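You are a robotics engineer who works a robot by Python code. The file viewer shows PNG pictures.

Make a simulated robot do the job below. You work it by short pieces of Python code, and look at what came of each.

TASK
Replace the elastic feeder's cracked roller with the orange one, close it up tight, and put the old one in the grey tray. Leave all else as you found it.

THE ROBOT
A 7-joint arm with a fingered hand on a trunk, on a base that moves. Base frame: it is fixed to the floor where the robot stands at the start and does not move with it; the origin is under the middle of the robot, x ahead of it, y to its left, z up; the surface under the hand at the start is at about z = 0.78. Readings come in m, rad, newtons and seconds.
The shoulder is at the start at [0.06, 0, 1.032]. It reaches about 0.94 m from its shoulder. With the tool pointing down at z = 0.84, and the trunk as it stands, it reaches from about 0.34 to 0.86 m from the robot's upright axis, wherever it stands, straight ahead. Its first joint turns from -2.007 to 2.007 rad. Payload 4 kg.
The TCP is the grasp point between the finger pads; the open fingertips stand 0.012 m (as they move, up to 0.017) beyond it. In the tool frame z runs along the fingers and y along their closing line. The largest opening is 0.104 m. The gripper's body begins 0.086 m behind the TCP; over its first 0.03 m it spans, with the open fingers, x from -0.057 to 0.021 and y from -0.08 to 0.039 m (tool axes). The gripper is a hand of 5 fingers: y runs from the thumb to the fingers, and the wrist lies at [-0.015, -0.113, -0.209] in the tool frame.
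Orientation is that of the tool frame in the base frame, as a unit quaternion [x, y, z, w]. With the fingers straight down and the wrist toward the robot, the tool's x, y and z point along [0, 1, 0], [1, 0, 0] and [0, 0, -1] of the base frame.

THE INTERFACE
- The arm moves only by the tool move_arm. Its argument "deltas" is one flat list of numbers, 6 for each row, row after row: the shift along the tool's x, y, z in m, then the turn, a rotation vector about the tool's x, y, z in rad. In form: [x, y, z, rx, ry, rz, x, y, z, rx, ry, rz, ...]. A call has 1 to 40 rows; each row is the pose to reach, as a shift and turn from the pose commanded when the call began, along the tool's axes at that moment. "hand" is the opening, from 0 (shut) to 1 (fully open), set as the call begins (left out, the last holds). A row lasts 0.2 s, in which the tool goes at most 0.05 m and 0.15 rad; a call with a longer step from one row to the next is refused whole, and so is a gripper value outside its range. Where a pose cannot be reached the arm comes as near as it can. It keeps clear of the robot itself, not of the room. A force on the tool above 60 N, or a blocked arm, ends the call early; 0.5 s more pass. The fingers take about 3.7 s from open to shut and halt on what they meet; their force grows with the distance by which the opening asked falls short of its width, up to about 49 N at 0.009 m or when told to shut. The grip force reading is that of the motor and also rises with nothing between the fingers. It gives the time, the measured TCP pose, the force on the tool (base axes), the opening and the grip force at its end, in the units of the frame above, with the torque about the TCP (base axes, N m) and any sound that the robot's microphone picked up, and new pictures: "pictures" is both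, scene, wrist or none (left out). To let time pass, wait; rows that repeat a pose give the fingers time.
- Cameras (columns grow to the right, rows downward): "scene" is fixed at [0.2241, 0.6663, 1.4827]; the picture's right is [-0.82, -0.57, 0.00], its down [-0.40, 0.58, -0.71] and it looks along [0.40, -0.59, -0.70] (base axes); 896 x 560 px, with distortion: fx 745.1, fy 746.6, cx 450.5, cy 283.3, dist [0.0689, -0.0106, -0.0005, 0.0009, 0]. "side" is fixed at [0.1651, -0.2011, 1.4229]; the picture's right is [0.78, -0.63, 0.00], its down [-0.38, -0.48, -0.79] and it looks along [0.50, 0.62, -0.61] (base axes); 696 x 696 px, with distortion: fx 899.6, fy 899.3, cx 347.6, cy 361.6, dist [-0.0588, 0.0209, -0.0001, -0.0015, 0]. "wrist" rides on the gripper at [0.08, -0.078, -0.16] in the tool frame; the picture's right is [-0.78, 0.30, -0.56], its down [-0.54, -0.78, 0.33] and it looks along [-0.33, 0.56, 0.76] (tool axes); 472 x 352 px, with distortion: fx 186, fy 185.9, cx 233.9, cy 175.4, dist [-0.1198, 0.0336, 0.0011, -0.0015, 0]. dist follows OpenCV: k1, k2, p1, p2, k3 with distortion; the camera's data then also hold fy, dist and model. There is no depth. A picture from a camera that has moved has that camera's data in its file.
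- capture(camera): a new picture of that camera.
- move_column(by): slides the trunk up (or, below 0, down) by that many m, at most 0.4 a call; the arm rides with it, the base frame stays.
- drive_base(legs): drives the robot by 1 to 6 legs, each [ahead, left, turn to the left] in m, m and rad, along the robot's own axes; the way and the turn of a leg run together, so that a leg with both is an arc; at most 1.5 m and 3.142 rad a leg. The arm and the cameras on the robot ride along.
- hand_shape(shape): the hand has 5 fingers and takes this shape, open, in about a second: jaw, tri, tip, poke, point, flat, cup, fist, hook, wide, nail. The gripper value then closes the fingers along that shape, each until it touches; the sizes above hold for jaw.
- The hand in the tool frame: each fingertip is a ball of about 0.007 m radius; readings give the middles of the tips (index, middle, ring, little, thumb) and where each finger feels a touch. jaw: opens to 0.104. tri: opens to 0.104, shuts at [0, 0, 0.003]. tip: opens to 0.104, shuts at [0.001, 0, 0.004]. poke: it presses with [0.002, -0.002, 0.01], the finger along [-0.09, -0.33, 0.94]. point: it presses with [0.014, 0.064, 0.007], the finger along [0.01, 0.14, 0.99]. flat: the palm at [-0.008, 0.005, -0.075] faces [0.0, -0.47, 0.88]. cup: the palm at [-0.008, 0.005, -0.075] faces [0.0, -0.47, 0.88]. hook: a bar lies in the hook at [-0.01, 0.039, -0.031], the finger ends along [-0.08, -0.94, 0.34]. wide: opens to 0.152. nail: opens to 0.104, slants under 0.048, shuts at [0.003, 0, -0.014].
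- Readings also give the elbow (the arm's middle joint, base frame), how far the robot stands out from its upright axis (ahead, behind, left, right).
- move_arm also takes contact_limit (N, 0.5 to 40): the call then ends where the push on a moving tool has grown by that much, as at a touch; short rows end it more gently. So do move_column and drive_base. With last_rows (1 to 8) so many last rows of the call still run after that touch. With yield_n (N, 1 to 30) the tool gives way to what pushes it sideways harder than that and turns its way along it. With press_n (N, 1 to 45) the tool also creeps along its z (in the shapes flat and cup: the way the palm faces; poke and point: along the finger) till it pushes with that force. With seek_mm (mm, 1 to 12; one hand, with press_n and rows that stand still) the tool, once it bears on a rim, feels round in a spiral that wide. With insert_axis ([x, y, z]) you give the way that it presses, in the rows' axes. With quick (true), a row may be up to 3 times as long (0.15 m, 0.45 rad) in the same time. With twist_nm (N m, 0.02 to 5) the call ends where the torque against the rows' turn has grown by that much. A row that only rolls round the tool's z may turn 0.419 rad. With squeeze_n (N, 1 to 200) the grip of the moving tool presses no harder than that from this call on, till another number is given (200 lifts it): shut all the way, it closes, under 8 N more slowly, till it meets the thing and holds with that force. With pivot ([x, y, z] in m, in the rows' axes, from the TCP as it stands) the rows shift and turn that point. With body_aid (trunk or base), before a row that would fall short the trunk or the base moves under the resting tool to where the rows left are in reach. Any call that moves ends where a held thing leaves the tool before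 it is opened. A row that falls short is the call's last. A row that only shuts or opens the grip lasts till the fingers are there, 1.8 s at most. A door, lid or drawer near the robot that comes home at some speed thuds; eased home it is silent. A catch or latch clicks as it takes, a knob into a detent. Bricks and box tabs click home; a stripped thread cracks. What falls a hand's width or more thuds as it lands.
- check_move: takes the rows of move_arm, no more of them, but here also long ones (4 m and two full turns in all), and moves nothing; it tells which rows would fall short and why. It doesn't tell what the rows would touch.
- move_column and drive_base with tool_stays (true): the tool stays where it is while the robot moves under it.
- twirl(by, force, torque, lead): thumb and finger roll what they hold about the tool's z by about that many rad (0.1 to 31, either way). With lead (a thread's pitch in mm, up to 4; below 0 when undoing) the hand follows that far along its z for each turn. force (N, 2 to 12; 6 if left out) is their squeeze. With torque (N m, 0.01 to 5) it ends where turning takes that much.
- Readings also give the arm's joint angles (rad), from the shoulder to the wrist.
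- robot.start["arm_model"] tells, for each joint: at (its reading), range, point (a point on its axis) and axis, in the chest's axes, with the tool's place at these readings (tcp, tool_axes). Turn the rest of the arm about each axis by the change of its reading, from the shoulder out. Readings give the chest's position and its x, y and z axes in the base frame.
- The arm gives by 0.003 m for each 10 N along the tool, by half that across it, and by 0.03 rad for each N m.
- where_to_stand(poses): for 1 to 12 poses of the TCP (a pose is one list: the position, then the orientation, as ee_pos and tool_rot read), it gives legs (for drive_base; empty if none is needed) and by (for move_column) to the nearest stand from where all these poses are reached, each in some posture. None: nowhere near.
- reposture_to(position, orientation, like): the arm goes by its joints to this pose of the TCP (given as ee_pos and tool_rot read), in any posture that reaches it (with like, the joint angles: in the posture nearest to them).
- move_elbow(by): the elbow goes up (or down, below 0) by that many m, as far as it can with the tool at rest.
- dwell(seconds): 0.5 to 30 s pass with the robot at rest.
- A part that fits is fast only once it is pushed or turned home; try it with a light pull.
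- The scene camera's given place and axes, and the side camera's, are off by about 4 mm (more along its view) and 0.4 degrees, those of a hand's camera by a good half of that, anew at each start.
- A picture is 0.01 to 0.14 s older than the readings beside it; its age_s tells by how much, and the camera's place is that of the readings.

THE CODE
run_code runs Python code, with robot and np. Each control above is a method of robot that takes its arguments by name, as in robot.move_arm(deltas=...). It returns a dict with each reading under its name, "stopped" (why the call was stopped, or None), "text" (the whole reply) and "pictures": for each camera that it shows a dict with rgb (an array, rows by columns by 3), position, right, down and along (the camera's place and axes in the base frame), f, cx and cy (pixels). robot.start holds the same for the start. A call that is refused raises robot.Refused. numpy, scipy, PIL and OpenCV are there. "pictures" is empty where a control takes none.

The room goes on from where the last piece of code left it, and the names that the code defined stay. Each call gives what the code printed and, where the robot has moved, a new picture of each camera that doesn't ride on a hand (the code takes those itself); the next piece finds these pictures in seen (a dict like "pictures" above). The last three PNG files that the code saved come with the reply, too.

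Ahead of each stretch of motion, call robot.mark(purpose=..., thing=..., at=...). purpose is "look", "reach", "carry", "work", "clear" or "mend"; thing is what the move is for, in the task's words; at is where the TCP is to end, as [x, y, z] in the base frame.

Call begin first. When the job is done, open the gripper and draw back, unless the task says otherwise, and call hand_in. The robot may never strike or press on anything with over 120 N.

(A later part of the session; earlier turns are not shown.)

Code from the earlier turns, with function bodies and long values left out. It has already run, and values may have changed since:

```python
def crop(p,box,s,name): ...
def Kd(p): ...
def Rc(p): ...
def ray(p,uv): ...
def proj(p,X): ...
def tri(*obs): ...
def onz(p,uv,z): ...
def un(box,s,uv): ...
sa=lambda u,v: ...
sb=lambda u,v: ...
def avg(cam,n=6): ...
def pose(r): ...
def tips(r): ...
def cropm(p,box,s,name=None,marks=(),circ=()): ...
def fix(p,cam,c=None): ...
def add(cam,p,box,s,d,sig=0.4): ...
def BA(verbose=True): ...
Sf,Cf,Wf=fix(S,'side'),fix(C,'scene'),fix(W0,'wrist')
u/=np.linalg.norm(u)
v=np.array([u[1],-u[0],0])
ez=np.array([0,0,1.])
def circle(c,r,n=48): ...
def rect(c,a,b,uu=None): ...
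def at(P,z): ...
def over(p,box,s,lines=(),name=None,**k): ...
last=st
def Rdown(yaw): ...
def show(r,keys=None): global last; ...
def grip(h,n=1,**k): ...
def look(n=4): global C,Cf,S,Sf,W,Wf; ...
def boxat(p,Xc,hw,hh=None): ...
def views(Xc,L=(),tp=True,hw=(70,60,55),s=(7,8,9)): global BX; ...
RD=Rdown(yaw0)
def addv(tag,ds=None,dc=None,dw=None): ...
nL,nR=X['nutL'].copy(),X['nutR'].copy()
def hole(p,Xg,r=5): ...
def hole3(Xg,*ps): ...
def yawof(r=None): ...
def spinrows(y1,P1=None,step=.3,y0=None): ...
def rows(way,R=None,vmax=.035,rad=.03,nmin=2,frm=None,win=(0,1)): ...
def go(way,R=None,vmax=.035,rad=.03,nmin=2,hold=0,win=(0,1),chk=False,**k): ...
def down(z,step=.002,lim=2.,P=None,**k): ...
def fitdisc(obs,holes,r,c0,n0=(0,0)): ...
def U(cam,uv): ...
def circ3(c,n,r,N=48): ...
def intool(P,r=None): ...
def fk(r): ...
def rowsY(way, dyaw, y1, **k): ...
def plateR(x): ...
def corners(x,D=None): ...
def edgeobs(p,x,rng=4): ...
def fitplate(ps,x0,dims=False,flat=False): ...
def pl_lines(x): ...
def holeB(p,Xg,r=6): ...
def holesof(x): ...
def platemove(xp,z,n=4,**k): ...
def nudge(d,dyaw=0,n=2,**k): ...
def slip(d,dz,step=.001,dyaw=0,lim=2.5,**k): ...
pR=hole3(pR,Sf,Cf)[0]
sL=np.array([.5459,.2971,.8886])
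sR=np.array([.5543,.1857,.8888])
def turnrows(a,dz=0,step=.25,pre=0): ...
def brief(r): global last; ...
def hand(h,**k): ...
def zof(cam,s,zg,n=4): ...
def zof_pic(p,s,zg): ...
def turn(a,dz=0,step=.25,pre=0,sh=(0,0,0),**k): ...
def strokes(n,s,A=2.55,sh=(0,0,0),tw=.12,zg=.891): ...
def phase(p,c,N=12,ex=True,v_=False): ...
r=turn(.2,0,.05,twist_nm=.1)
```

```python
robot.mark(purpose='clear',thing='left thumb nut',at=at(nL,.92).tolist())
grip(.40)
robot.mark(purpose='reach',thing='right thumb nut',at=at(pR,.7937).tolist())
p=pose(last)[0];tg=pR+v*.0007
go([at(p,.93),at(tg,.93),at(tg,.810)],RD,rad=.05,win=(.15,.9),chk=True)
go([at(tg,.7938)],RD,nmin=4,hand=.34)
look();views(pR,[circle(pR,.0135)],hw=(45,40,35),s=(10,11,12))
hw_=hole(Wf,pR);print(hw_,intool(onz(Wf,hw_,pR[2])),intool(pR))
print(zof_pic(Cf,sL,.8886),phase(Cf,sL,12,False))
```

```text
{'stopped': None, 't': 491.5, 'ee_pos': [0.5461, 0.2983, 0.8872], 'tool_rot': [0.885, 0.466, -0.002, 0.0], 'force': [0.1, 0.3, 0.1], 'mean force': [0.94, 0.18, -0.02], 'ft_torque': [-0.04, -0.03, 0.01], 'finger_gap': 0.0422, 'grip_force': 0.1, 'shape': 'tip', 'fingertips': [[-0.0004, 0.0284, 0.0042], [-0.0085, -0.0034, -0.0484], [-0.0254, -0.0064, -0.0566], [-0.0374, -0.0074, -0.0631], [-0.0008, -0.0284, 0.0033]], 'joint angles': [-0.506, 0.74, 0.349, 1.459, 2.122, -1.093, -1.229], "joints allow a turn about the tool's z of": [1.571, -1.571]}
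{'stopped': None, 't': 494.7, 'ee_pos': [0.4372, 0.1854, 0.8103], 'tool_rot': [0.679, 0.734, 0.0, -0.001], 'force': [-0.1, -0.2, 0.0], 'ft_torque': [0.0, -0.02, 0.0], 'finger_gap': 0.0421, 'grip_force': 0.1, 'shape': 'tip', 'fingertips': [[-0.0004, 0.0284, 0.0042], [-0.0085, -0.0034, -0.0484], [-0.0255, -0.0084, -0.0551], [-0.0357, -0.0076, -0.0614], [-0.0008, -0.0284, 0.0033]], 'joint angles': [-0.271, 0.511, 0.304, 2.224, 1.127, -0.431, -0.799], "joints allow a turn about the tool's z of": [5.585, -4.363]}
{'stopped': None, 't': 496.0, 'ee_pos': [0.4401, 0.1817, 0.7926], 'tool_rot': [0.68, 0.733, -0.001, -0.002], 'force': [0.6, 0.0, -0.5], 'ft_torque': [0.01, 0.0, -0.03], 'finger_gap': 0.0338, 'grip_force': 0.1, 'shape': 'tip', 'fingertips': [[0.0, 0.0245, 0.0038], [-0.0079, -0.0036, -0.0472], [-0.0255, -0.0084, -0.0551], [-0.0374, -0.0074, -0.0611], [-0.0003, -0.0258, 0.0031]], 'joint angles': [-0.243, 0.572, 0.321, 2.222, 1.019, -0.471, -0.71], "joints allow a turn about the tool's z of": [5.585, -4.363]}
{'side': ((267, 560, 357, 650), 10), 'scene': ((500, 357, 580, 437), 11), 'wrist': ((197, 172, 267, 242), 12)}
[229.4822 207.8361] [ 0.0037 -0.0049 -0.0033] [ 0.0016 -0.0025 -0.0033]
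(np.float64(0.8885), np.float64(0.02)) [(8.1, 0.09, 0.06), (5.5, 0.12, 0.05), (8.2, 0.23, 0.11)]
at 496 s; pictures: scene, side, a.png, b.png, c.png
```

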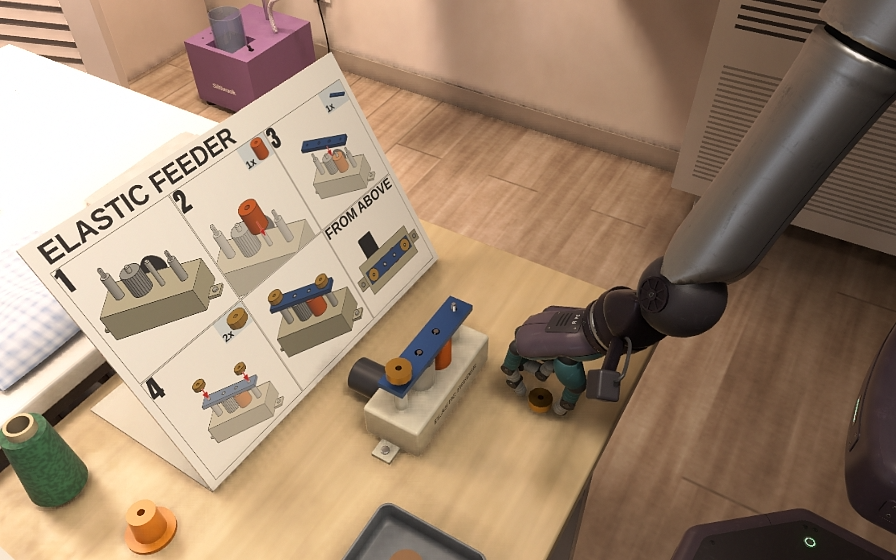

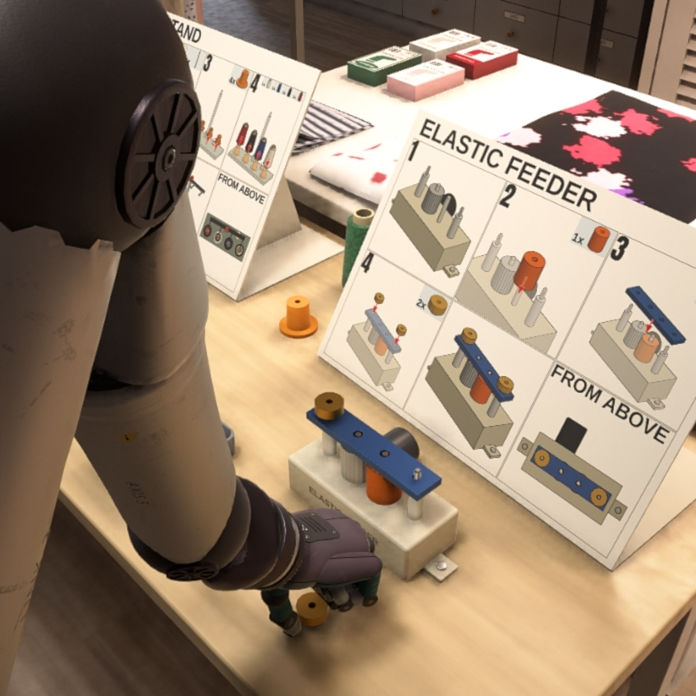

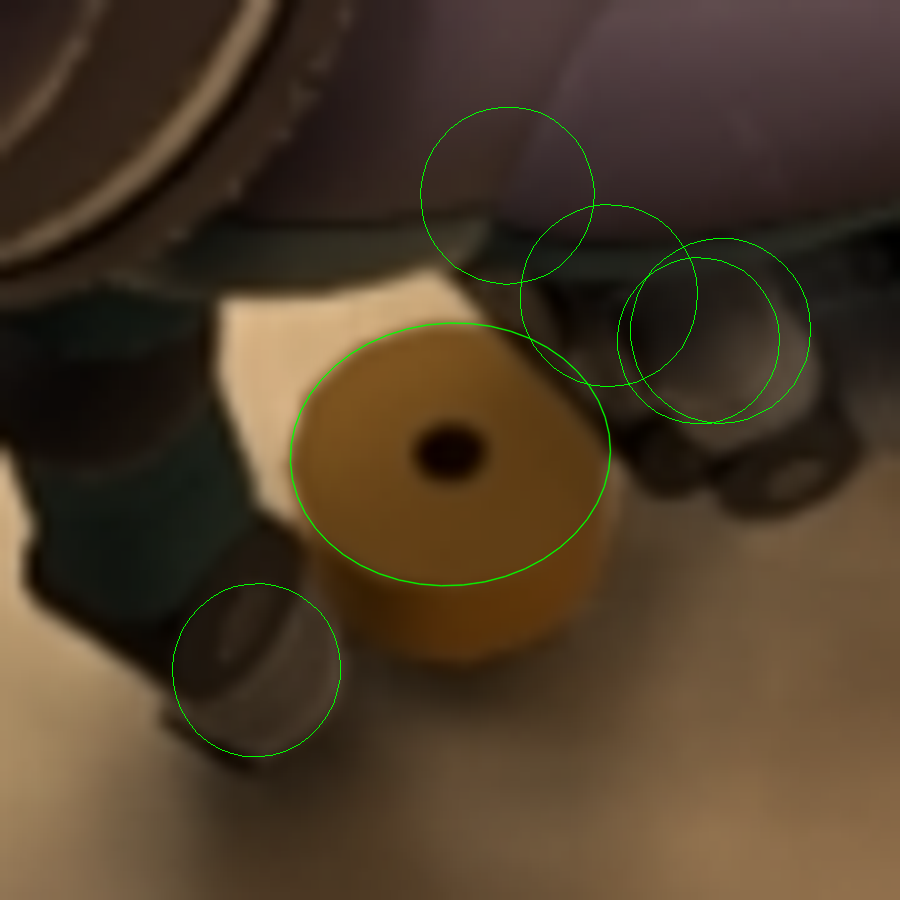

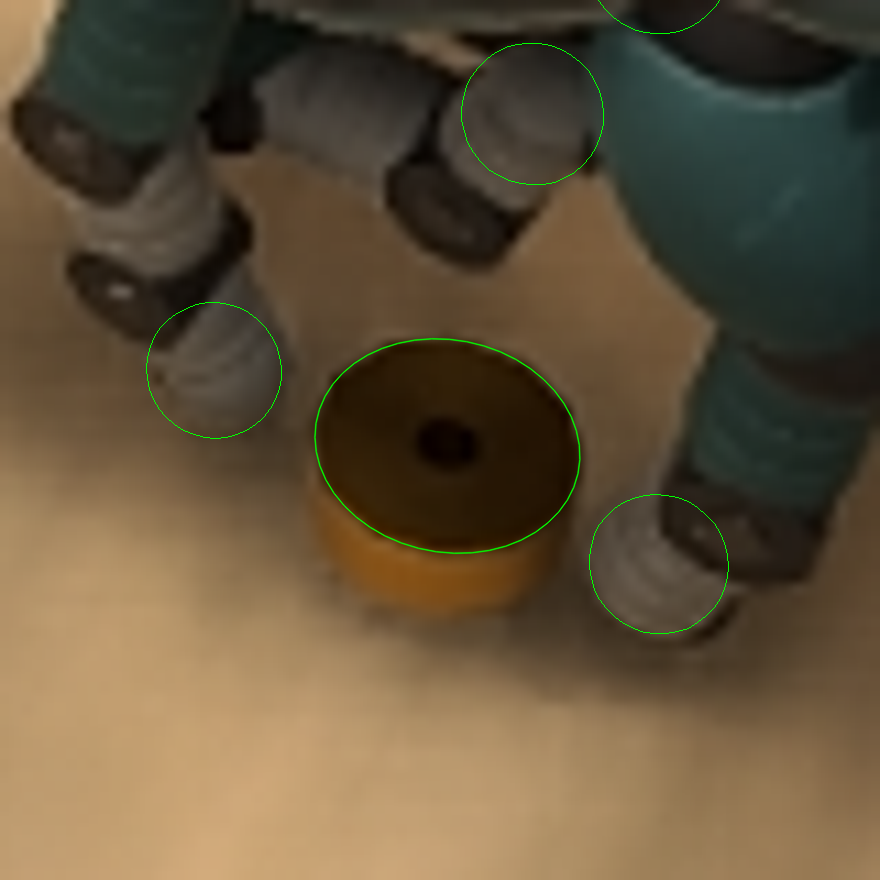

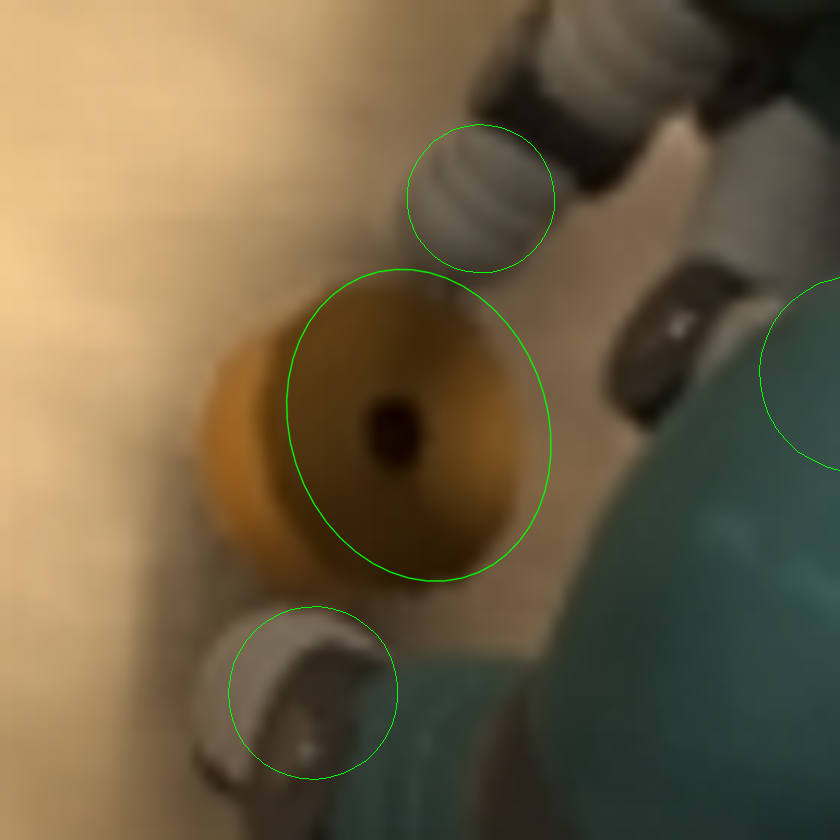

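```python
show(robot.move_arm(deltas=[.0012,-.0012,0,0,0,0]*7,hand=0,squeeze_n=8))
assert 'touch' in last
robot.mark(purpose='carry',thing='right thumb nut: onto its stud',at=at(nR,.891).tolist())
p=pose(last)[0];tg=sR+v*.0005-u*.001
go([at(p,.93),at(tg,.93),at(tg,.900)],RD,vmax=.03,rad=.05,chk=True)
look();p=pose(last)[0]
views(p,[circle(at(sR,.9015),.0135)],tp=False,hw=(45,40,35),s=(10,11,12))
h=hole3(p+[0,0,.002],Sf,Cf);print(h,h[0]-sR)
```

```text
{'stopped': None, 't': 497.9, 'ee_pos': [0.4378, 0.1819, 0.7934], 'tool_rot': [0.68, 0.733, -0.001, -0.002], 'force': [-0.2, 0.7, 0.5], 'mean force': [0.1, -0.19, 0.1], 'ft_torque': [0.01, 0.01, 0.0], 'finger_gap': 0.0213, 'grip_force': 7.7, 'shape': 'tip', 'fingertips': [[0.0013, 0.0188, 0.004], [-0.0083, -0.004, -0.0573], [-0.0249, -0.0072, -0.0636], [-0.0361, -0.007, -0.0686], [-0.0002, -0.017, 0.0026]], 'touch': [[0.0017, 0.0134, 0.0033], None, None, None, [-0.0003, -0.0131, 0.0031]], 'joint angles': [-0.246, 0.572, 0.323, 2.224, 1.021, -0.473, -0.709], "joints allow a turn about the tool's z of": [5.585, -4.363]}
{'stopped': None, 't': 501.4, 'ee_pos': [0.555, 0.1847, 0.9006], 'tool_rot': [0.68, 0.733, 0.003, 0.004], 'force': [0.1, 0.5, -0.8], 'ft_torque': [-0.03, -0.03, -0.01], 'finger_gap': 0.0209, 'grip_force': 8.0, 'shape': 'tip', 'fingertips': [[0.0013, 0.0188, 0.004], [-0.0079, -0.0025, -0.0584], [-0.025, -0.004, -0.0668], [-0.0369, -0.0052, -0.0706], [0.0008, -0.0161, 0.003]], 'touch': [[0.0014, 0.0146, 0.0039], None, None, None, [0.001, -0.0123, 0.0033]], 'joint angles': [-0.166, 0.471, 0.29, 1.855, 2.087, -0.367, -1.915], "joints allow a turn about the tool's z of": [5.76, -0.698]}
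{'side': ((375, 409, 465, 499), 10), 'scene': ((413, 250, 493, 330), 11), 'wrist': ((196, 173, 266, 243), 12)}
(array([0.5553, 0.1874, 0.9024]), array([0., 0.])) [0.001  0.0017 0.0136]
at 501 s; pictures: scene, side, a.png, b.png, c.png
```

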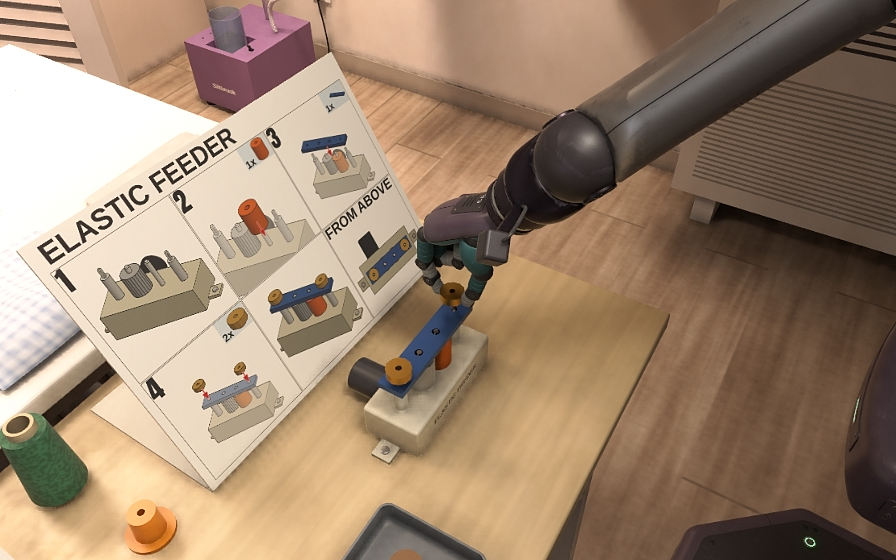

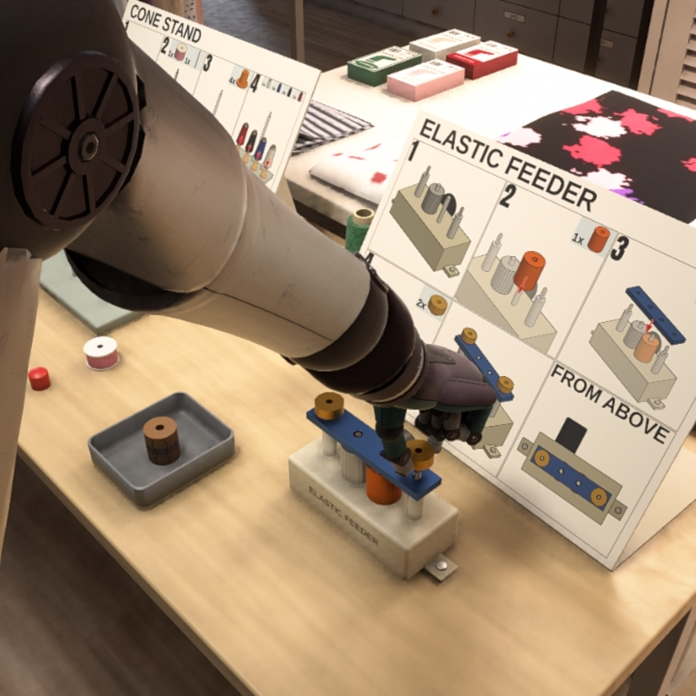

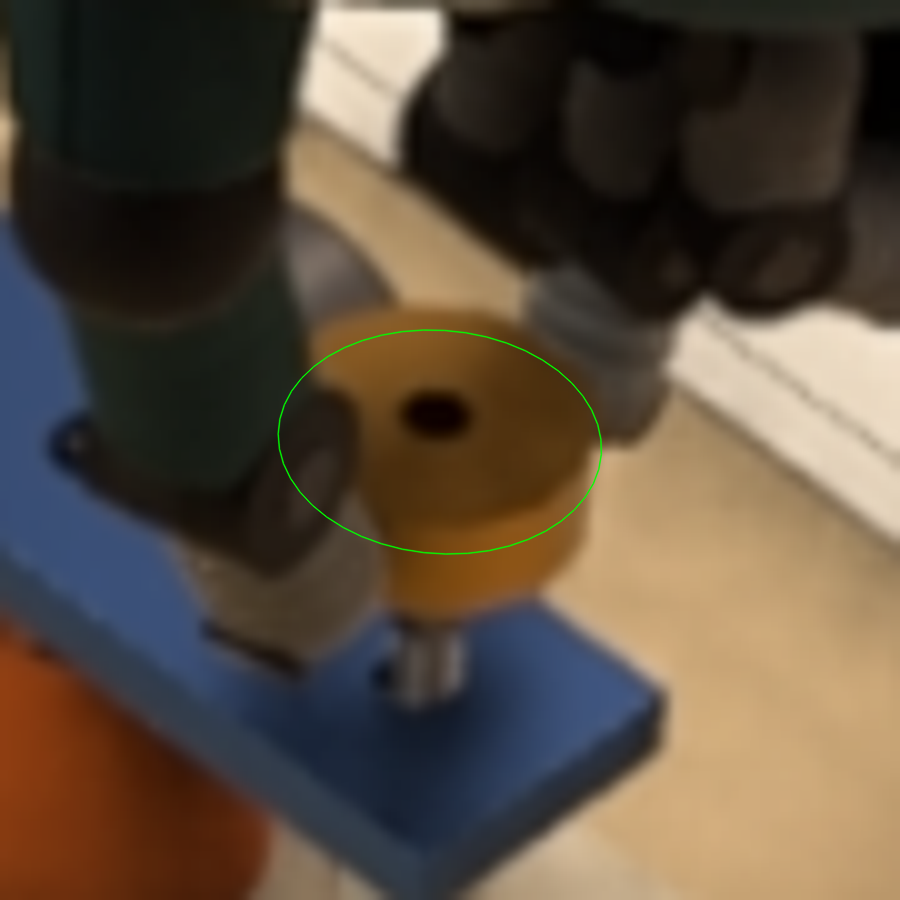

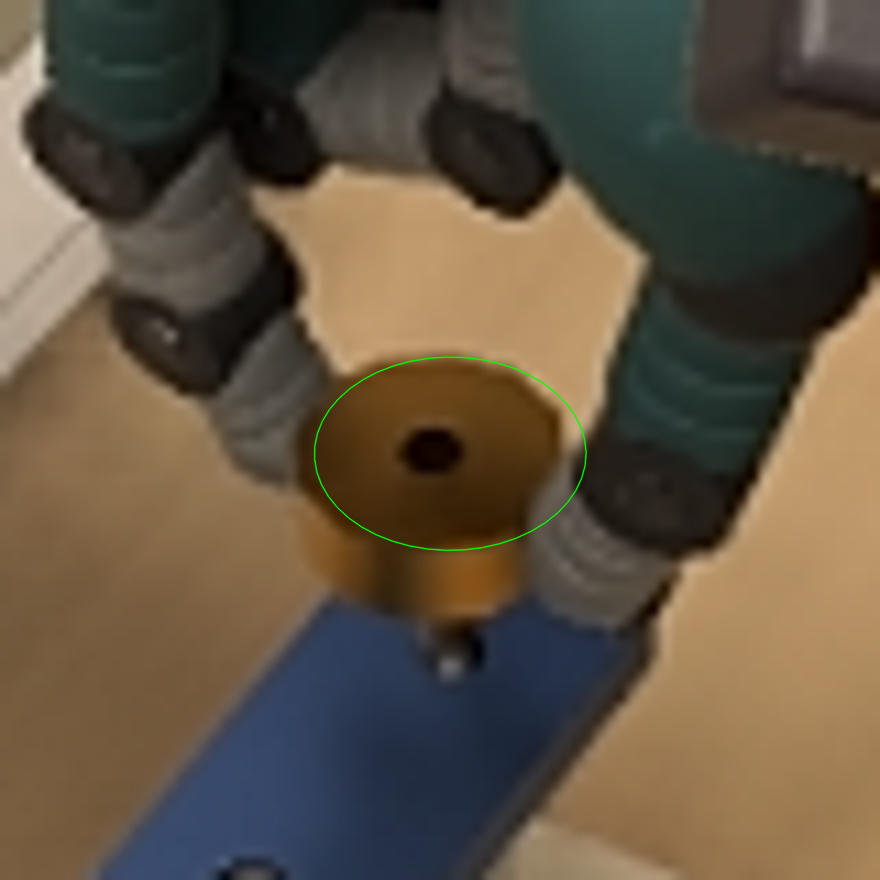

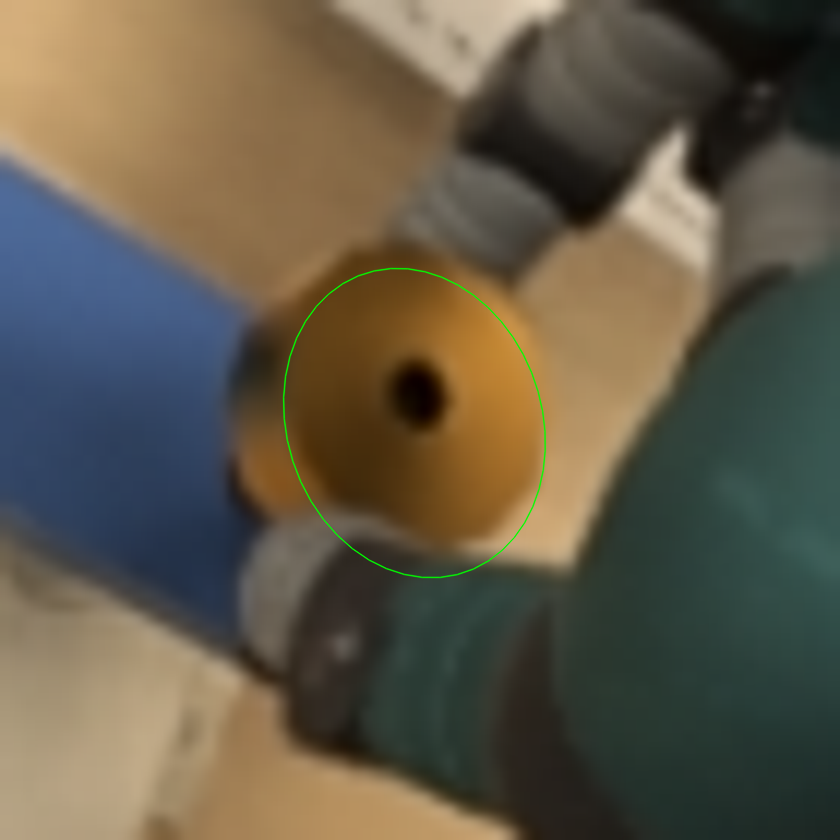

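```python
nudge([-.0008,-.0013,-.0035],n=3)
look();h=hole3(h[0]+[-.0008,-.0013,-.0035],Sf,Cf);print(h,h[0]-sR)
views(h[0],[circle(h[0],.0135),circle(h[0]-ez*.0105,.0135)],tp=False,hw=(45,40,35),s=(10,11,12))
```

```text
{'stopped': None, 't': 502.5, 'ee_pos': [0.5541, 0.1832, 0.8964], 'tool_rot': [0.68, 0.733, 0.002, 0.004], 'force': [0.8, 0.4, -0.3], 'ft_torque': [0.0, 0.03, 0.0], 'finger_gap': 0.0209, 'grip_force': 7.6, 'shape': 'tip', 'fingertips': [[0.0013, 0.0188, 0.004], [-0.0079, -0.0025, -0.0584], [-0.025, -0.004, -0.0668], [-0.0369, -0.0052, -0.0706], [0.0008, -0.0161, 0.003]], 'touch': [[0.0014, 0.0141, 0.0049], None, None, None, [0.0009, -0.012, 0.0024]], 'joint angles': [-0.171, 0.473, 0.279, 1.864, 2.068, -0.356, -1.895], "joints allow a turn about the tool's z of": [5.76, -0.698]}
(array([0.5545, 0.1856, 0.8989]), array([0.0001, 0.0001])) [ 0.0002 -0.0001  0.0101]
{'side': ((374, 410, 464, 500), 10), 'scene': ((413, 252, 493, 332), 11), 'wrist': ((196, 169, 266, 239), 12)}
at 502 s; pictures: scene, side, a.png, b.png, c.png
```

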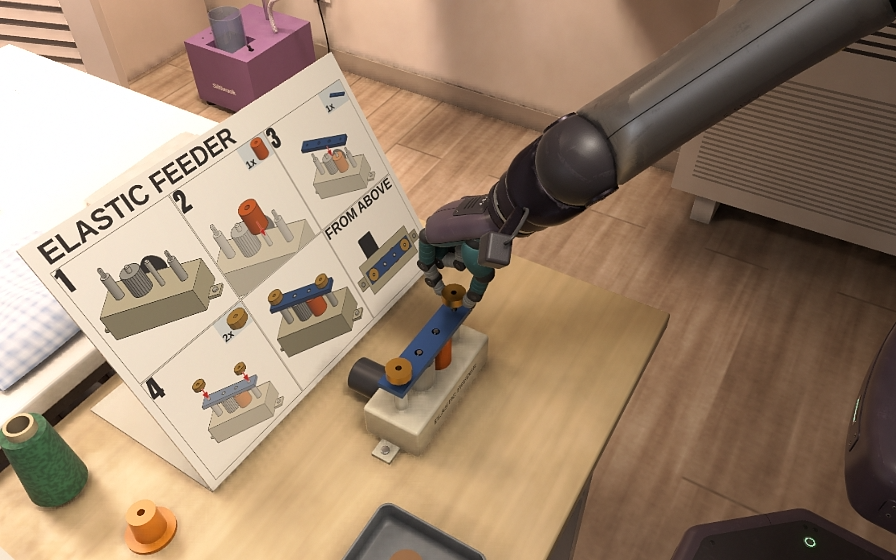

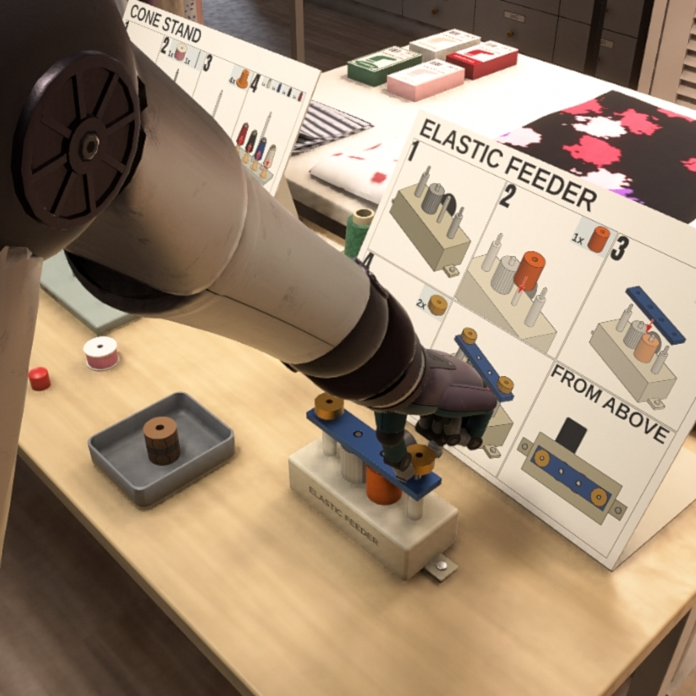

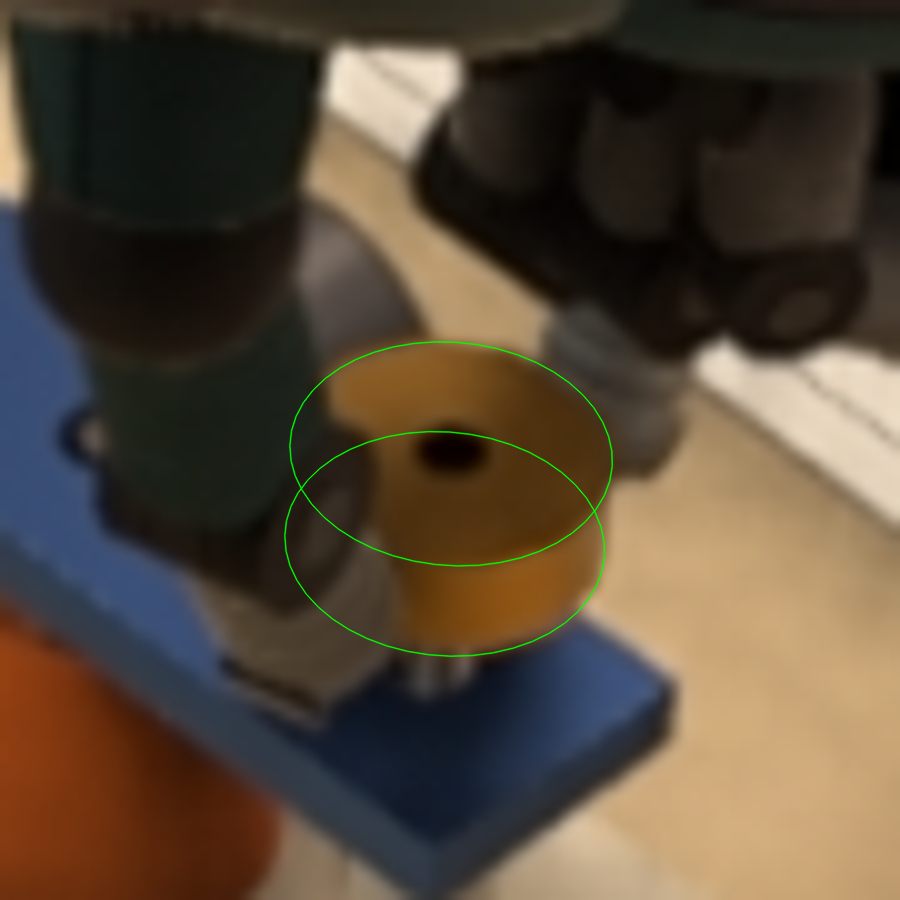

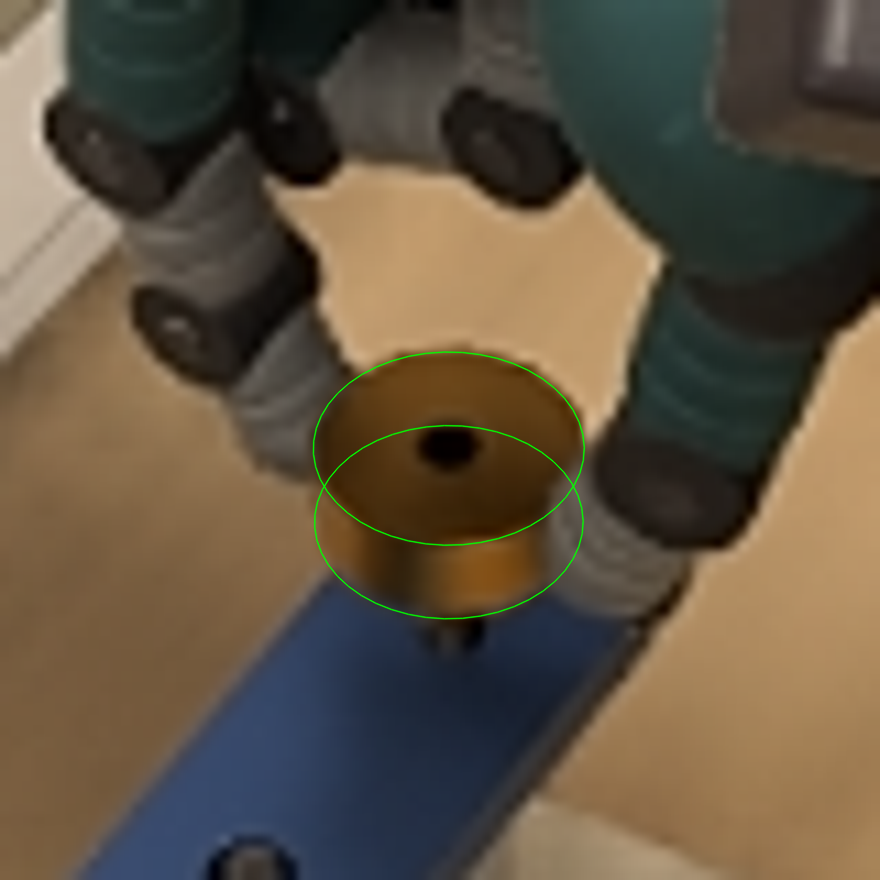

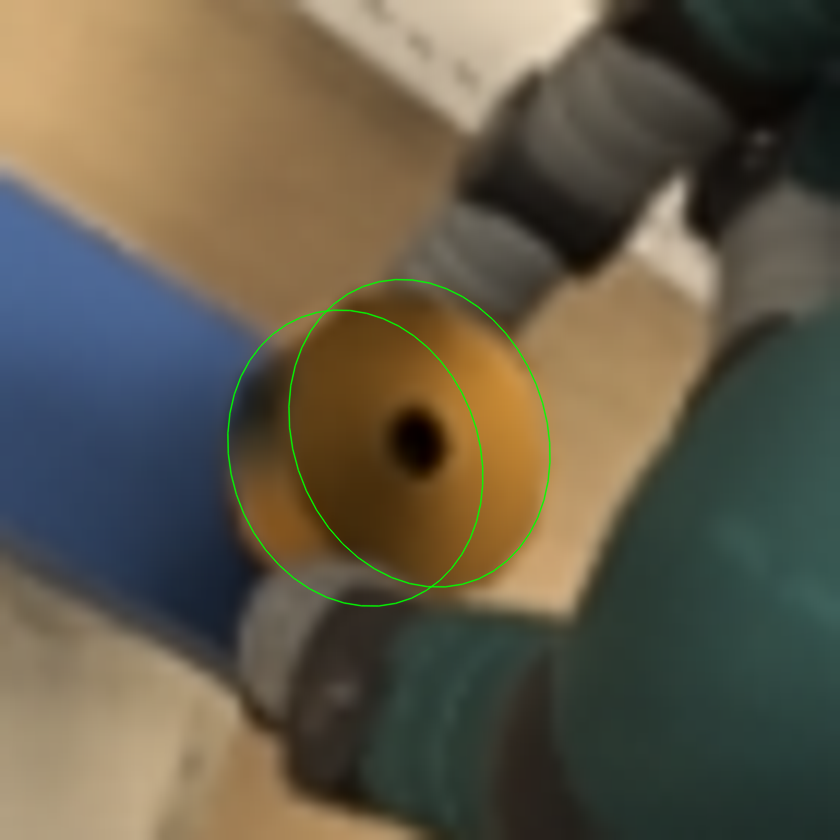

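```python
slip([0,0,0],-.009,step=.0008,lim=2)
look();h=hole3(at(sR,pose(last)[0][2]+.002),Sf,Cf);print(h,h[0]-sR)
views(h[0],[circle(h[0],.0135),circle(h[0]-ez*.0105,.0135)],tp=False,hw=(45,40,35),s=(10,11,12))
for a in(2.0,2.3,2.6,-.5,-.7):
    print(a,robot.check_move(deltas=turnrows(a).ravel().tolist())['text'][:100])
```

```text
{'stopped': "stopped in row 13: the force on the tool changed by as much as was asked; the commanded pose now lies on the row's line, as far along as the tool got", 't': 505.6, 'ee_pos': [0.5527, 0.1833, 0.8887], 'tool_rot': [0.68, 0.733, 0.003, 0.005], 'force': [-0.7, -0.3, 0.4], 'ft_torque': [-0.02, 0.02, 0.0], 'finger_gap': 0.0208, 'grip_force': 7.9, 'shape': 'tip', 'fingertips': [[0.0013, 0.0188, 0.004], [-0.0079, -0.0025, -0.0584], [-0.025, -0.004, -0.0668], [-0.0369, -0.0052, -0.0706], [0.0008, -0.0161, 0.003]], 'touch': [[0.0014, 0.014, 0.004], None, None, None, [0.0011, -0.0118, 0.0032]], 'joint angles': [-0.19, 0.485, 0.258, 1.868, 2.035, -0.344, -1.857], "joints allow a turn about the tool's z of": [5.76, -0.698], 'stopped in row 13': "the force on the tool changed by as much as was asked; the commanded pose now lies on the row's line, as far along as the tool got"}
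(array([0.5543, 0.1858, 0.8925]), array([0.0001, 0.0001])) [0.     0.0001 0.0037]
{'side': ((373, 415, 463, 505), 10), 'scene': ((413, 256, 493, 336), 11), 'wrist': ((196, 170, 266, 240), 12)}
2.0 every row is in reach
fingertips at the last pose, as now bent (base frame): [[0.548, 0.165, 0.886],
2.3 every row is in reach
fingertips at the last pose, as now bent (base frame): [[0.543, 0.168, 0.886],
2.6 every row is in reach
fingertips at the last pose, as now bent (base frame): [[0.539, 0.172, 0.886],
-0.5 every row is in reach
fingertips at the last pose, as now bent (base frame): [[0.569, 0.195, 0.886],
-0.7 every row is in reach
fingertips at the last pose, as now bent (base frame): [[0.566, 0.197, 0.886],
at 506 s; pictures: scene, side, a.png, b.png, c.png
```

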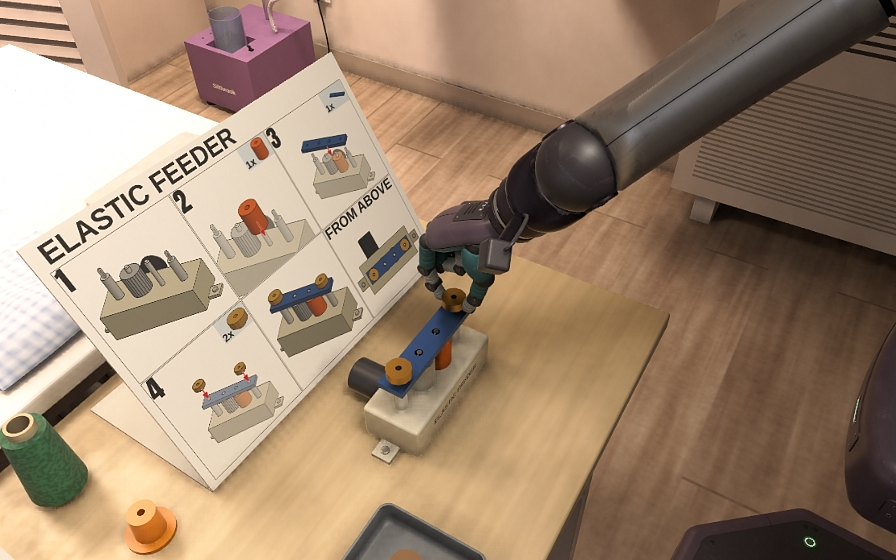

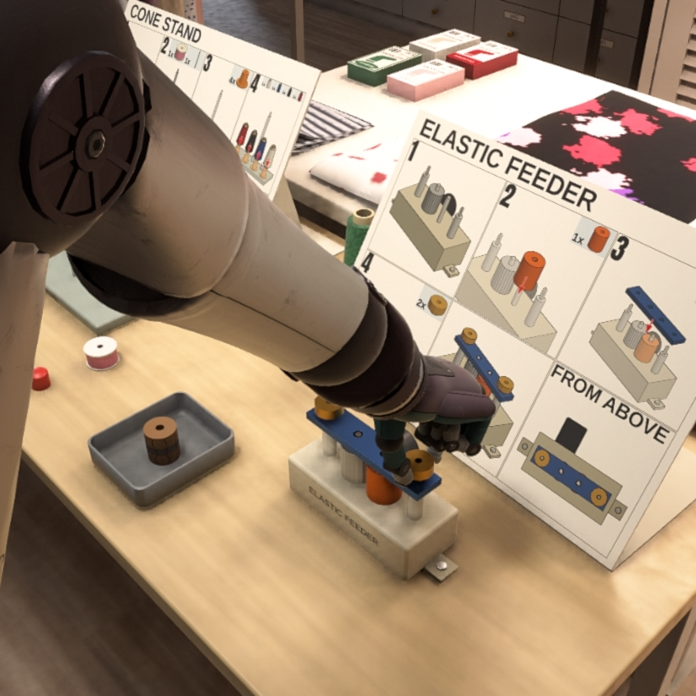

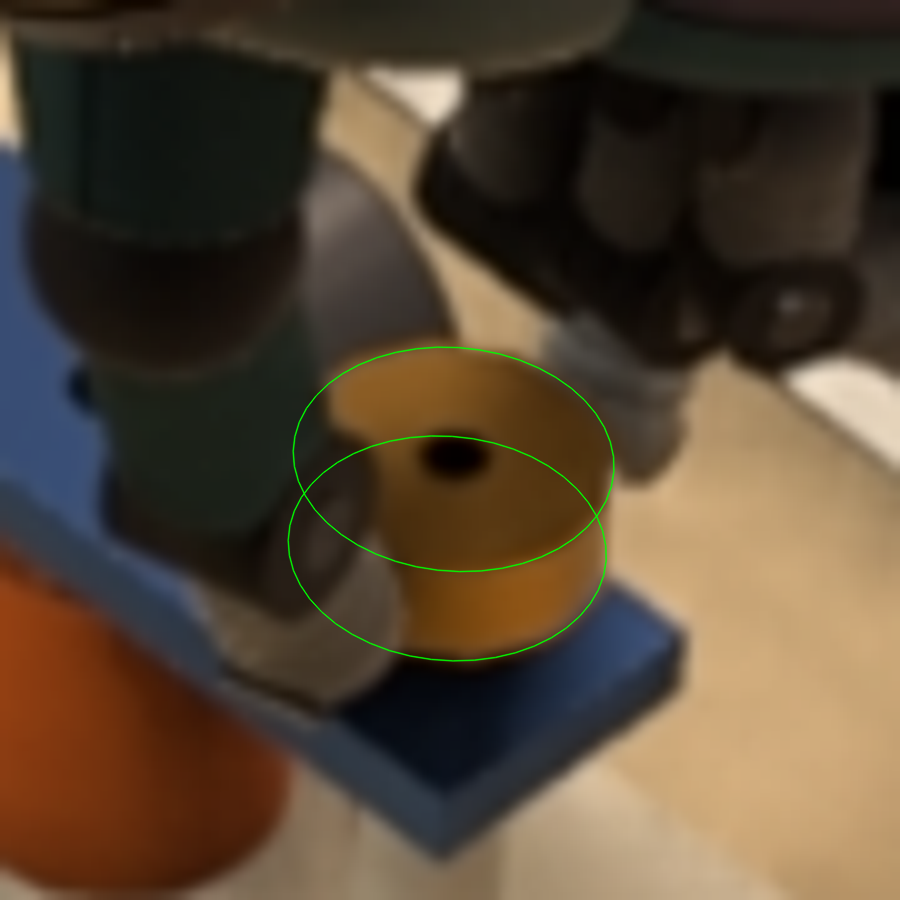

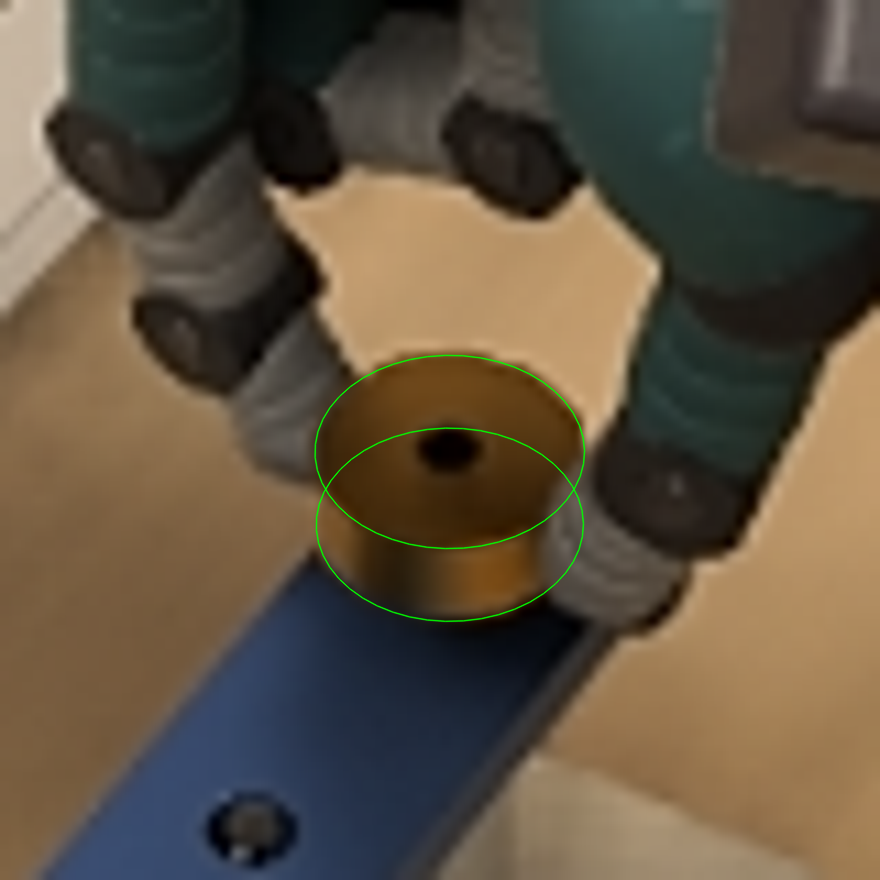

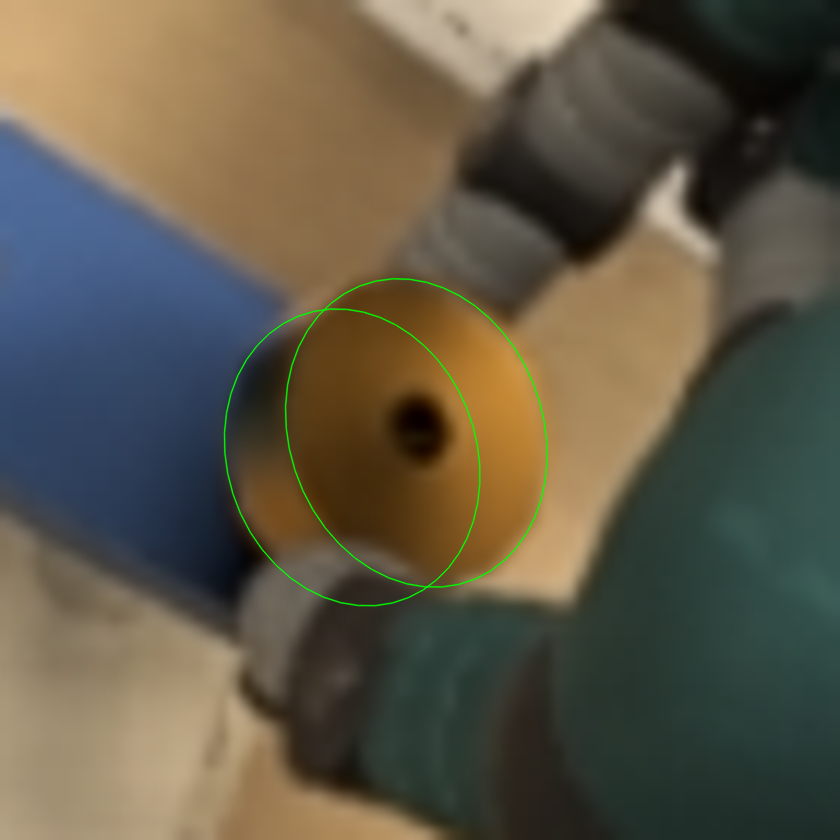

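```python
robot.mark(purpose='work',thing='right thumb nut: screw down tight',at=at(nR,.888).tolist())
o=np.array([.002,.0012,0])
r=turn(2.25,.00036,.2,pre=.0004,twist_nm=.12,pivot=o.tolist())
if not r['stopped']:
    Wt=fix(avg('wrist',2),'wrist');print(hole(Wt,at(sR,.892)))
    hand(.36);turn(-2.8,0,.33,sh=pose(last)[1]@o);hand(0,squeeze_n=8)
look();views(at(sR,.891),[circle(at(sR,.8922),.0135)],tp=False,hw=(45,40,35),s=(10,11,12))
print(hole(Wf,at(sR,.892)),zof_pic(Cf,sR,.892))
```

```text
508.9 [0.5539, 0.1874, 0.8901] yaw -2.18 F [-0.3, 1.2, 1.4] T [0.0, 0.03, 0.03] g 0.021 7.8 [3.491, -2.967] None {} [[0.0013, 0.0144, 0.0038], [0.0005, -0.0116, 0.0036]]
[230.8076 204.8911]
510.3 [0.5541, 0.1875, 0.8888] yaw -2.18 F [0.07, 0.35, 0.36] T [0.03, 0.0, 0.04] g 0.0377 0.1 [3.491, -2.967] None {} []
513.2 [0.5549, 0.1865, 0.8895] yaw 0.63 F [-1.3, 0.2, 0.3] T [-0.01, -0.02, 0.01] g 0.0377 0.2 [6.283, -0.175] None {} []
514.8 [0.5548, 0.1865, 0.8892] yaw 0.63 F [-0.14, 0.41, 0.17] T [-0.03, -0.02, 0.03] g 0.0227 3.7 [6.283, -0.175] None {} [[-0.0009, 0.0135, 0.0042], [0.0003, -0.014, 0.0021]]
{'side': ((373, 417, 463, 507), 10), 'scene': ((413, 257, 493, 337), 11), 'wrist': ((197, 172, 267, 242), 12)}
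[232.2437 206.9031] (np.float64(0.89215), np.float64(0.14))
at 515 s; pictures: scene, side, a.png, b.png, c.png
```

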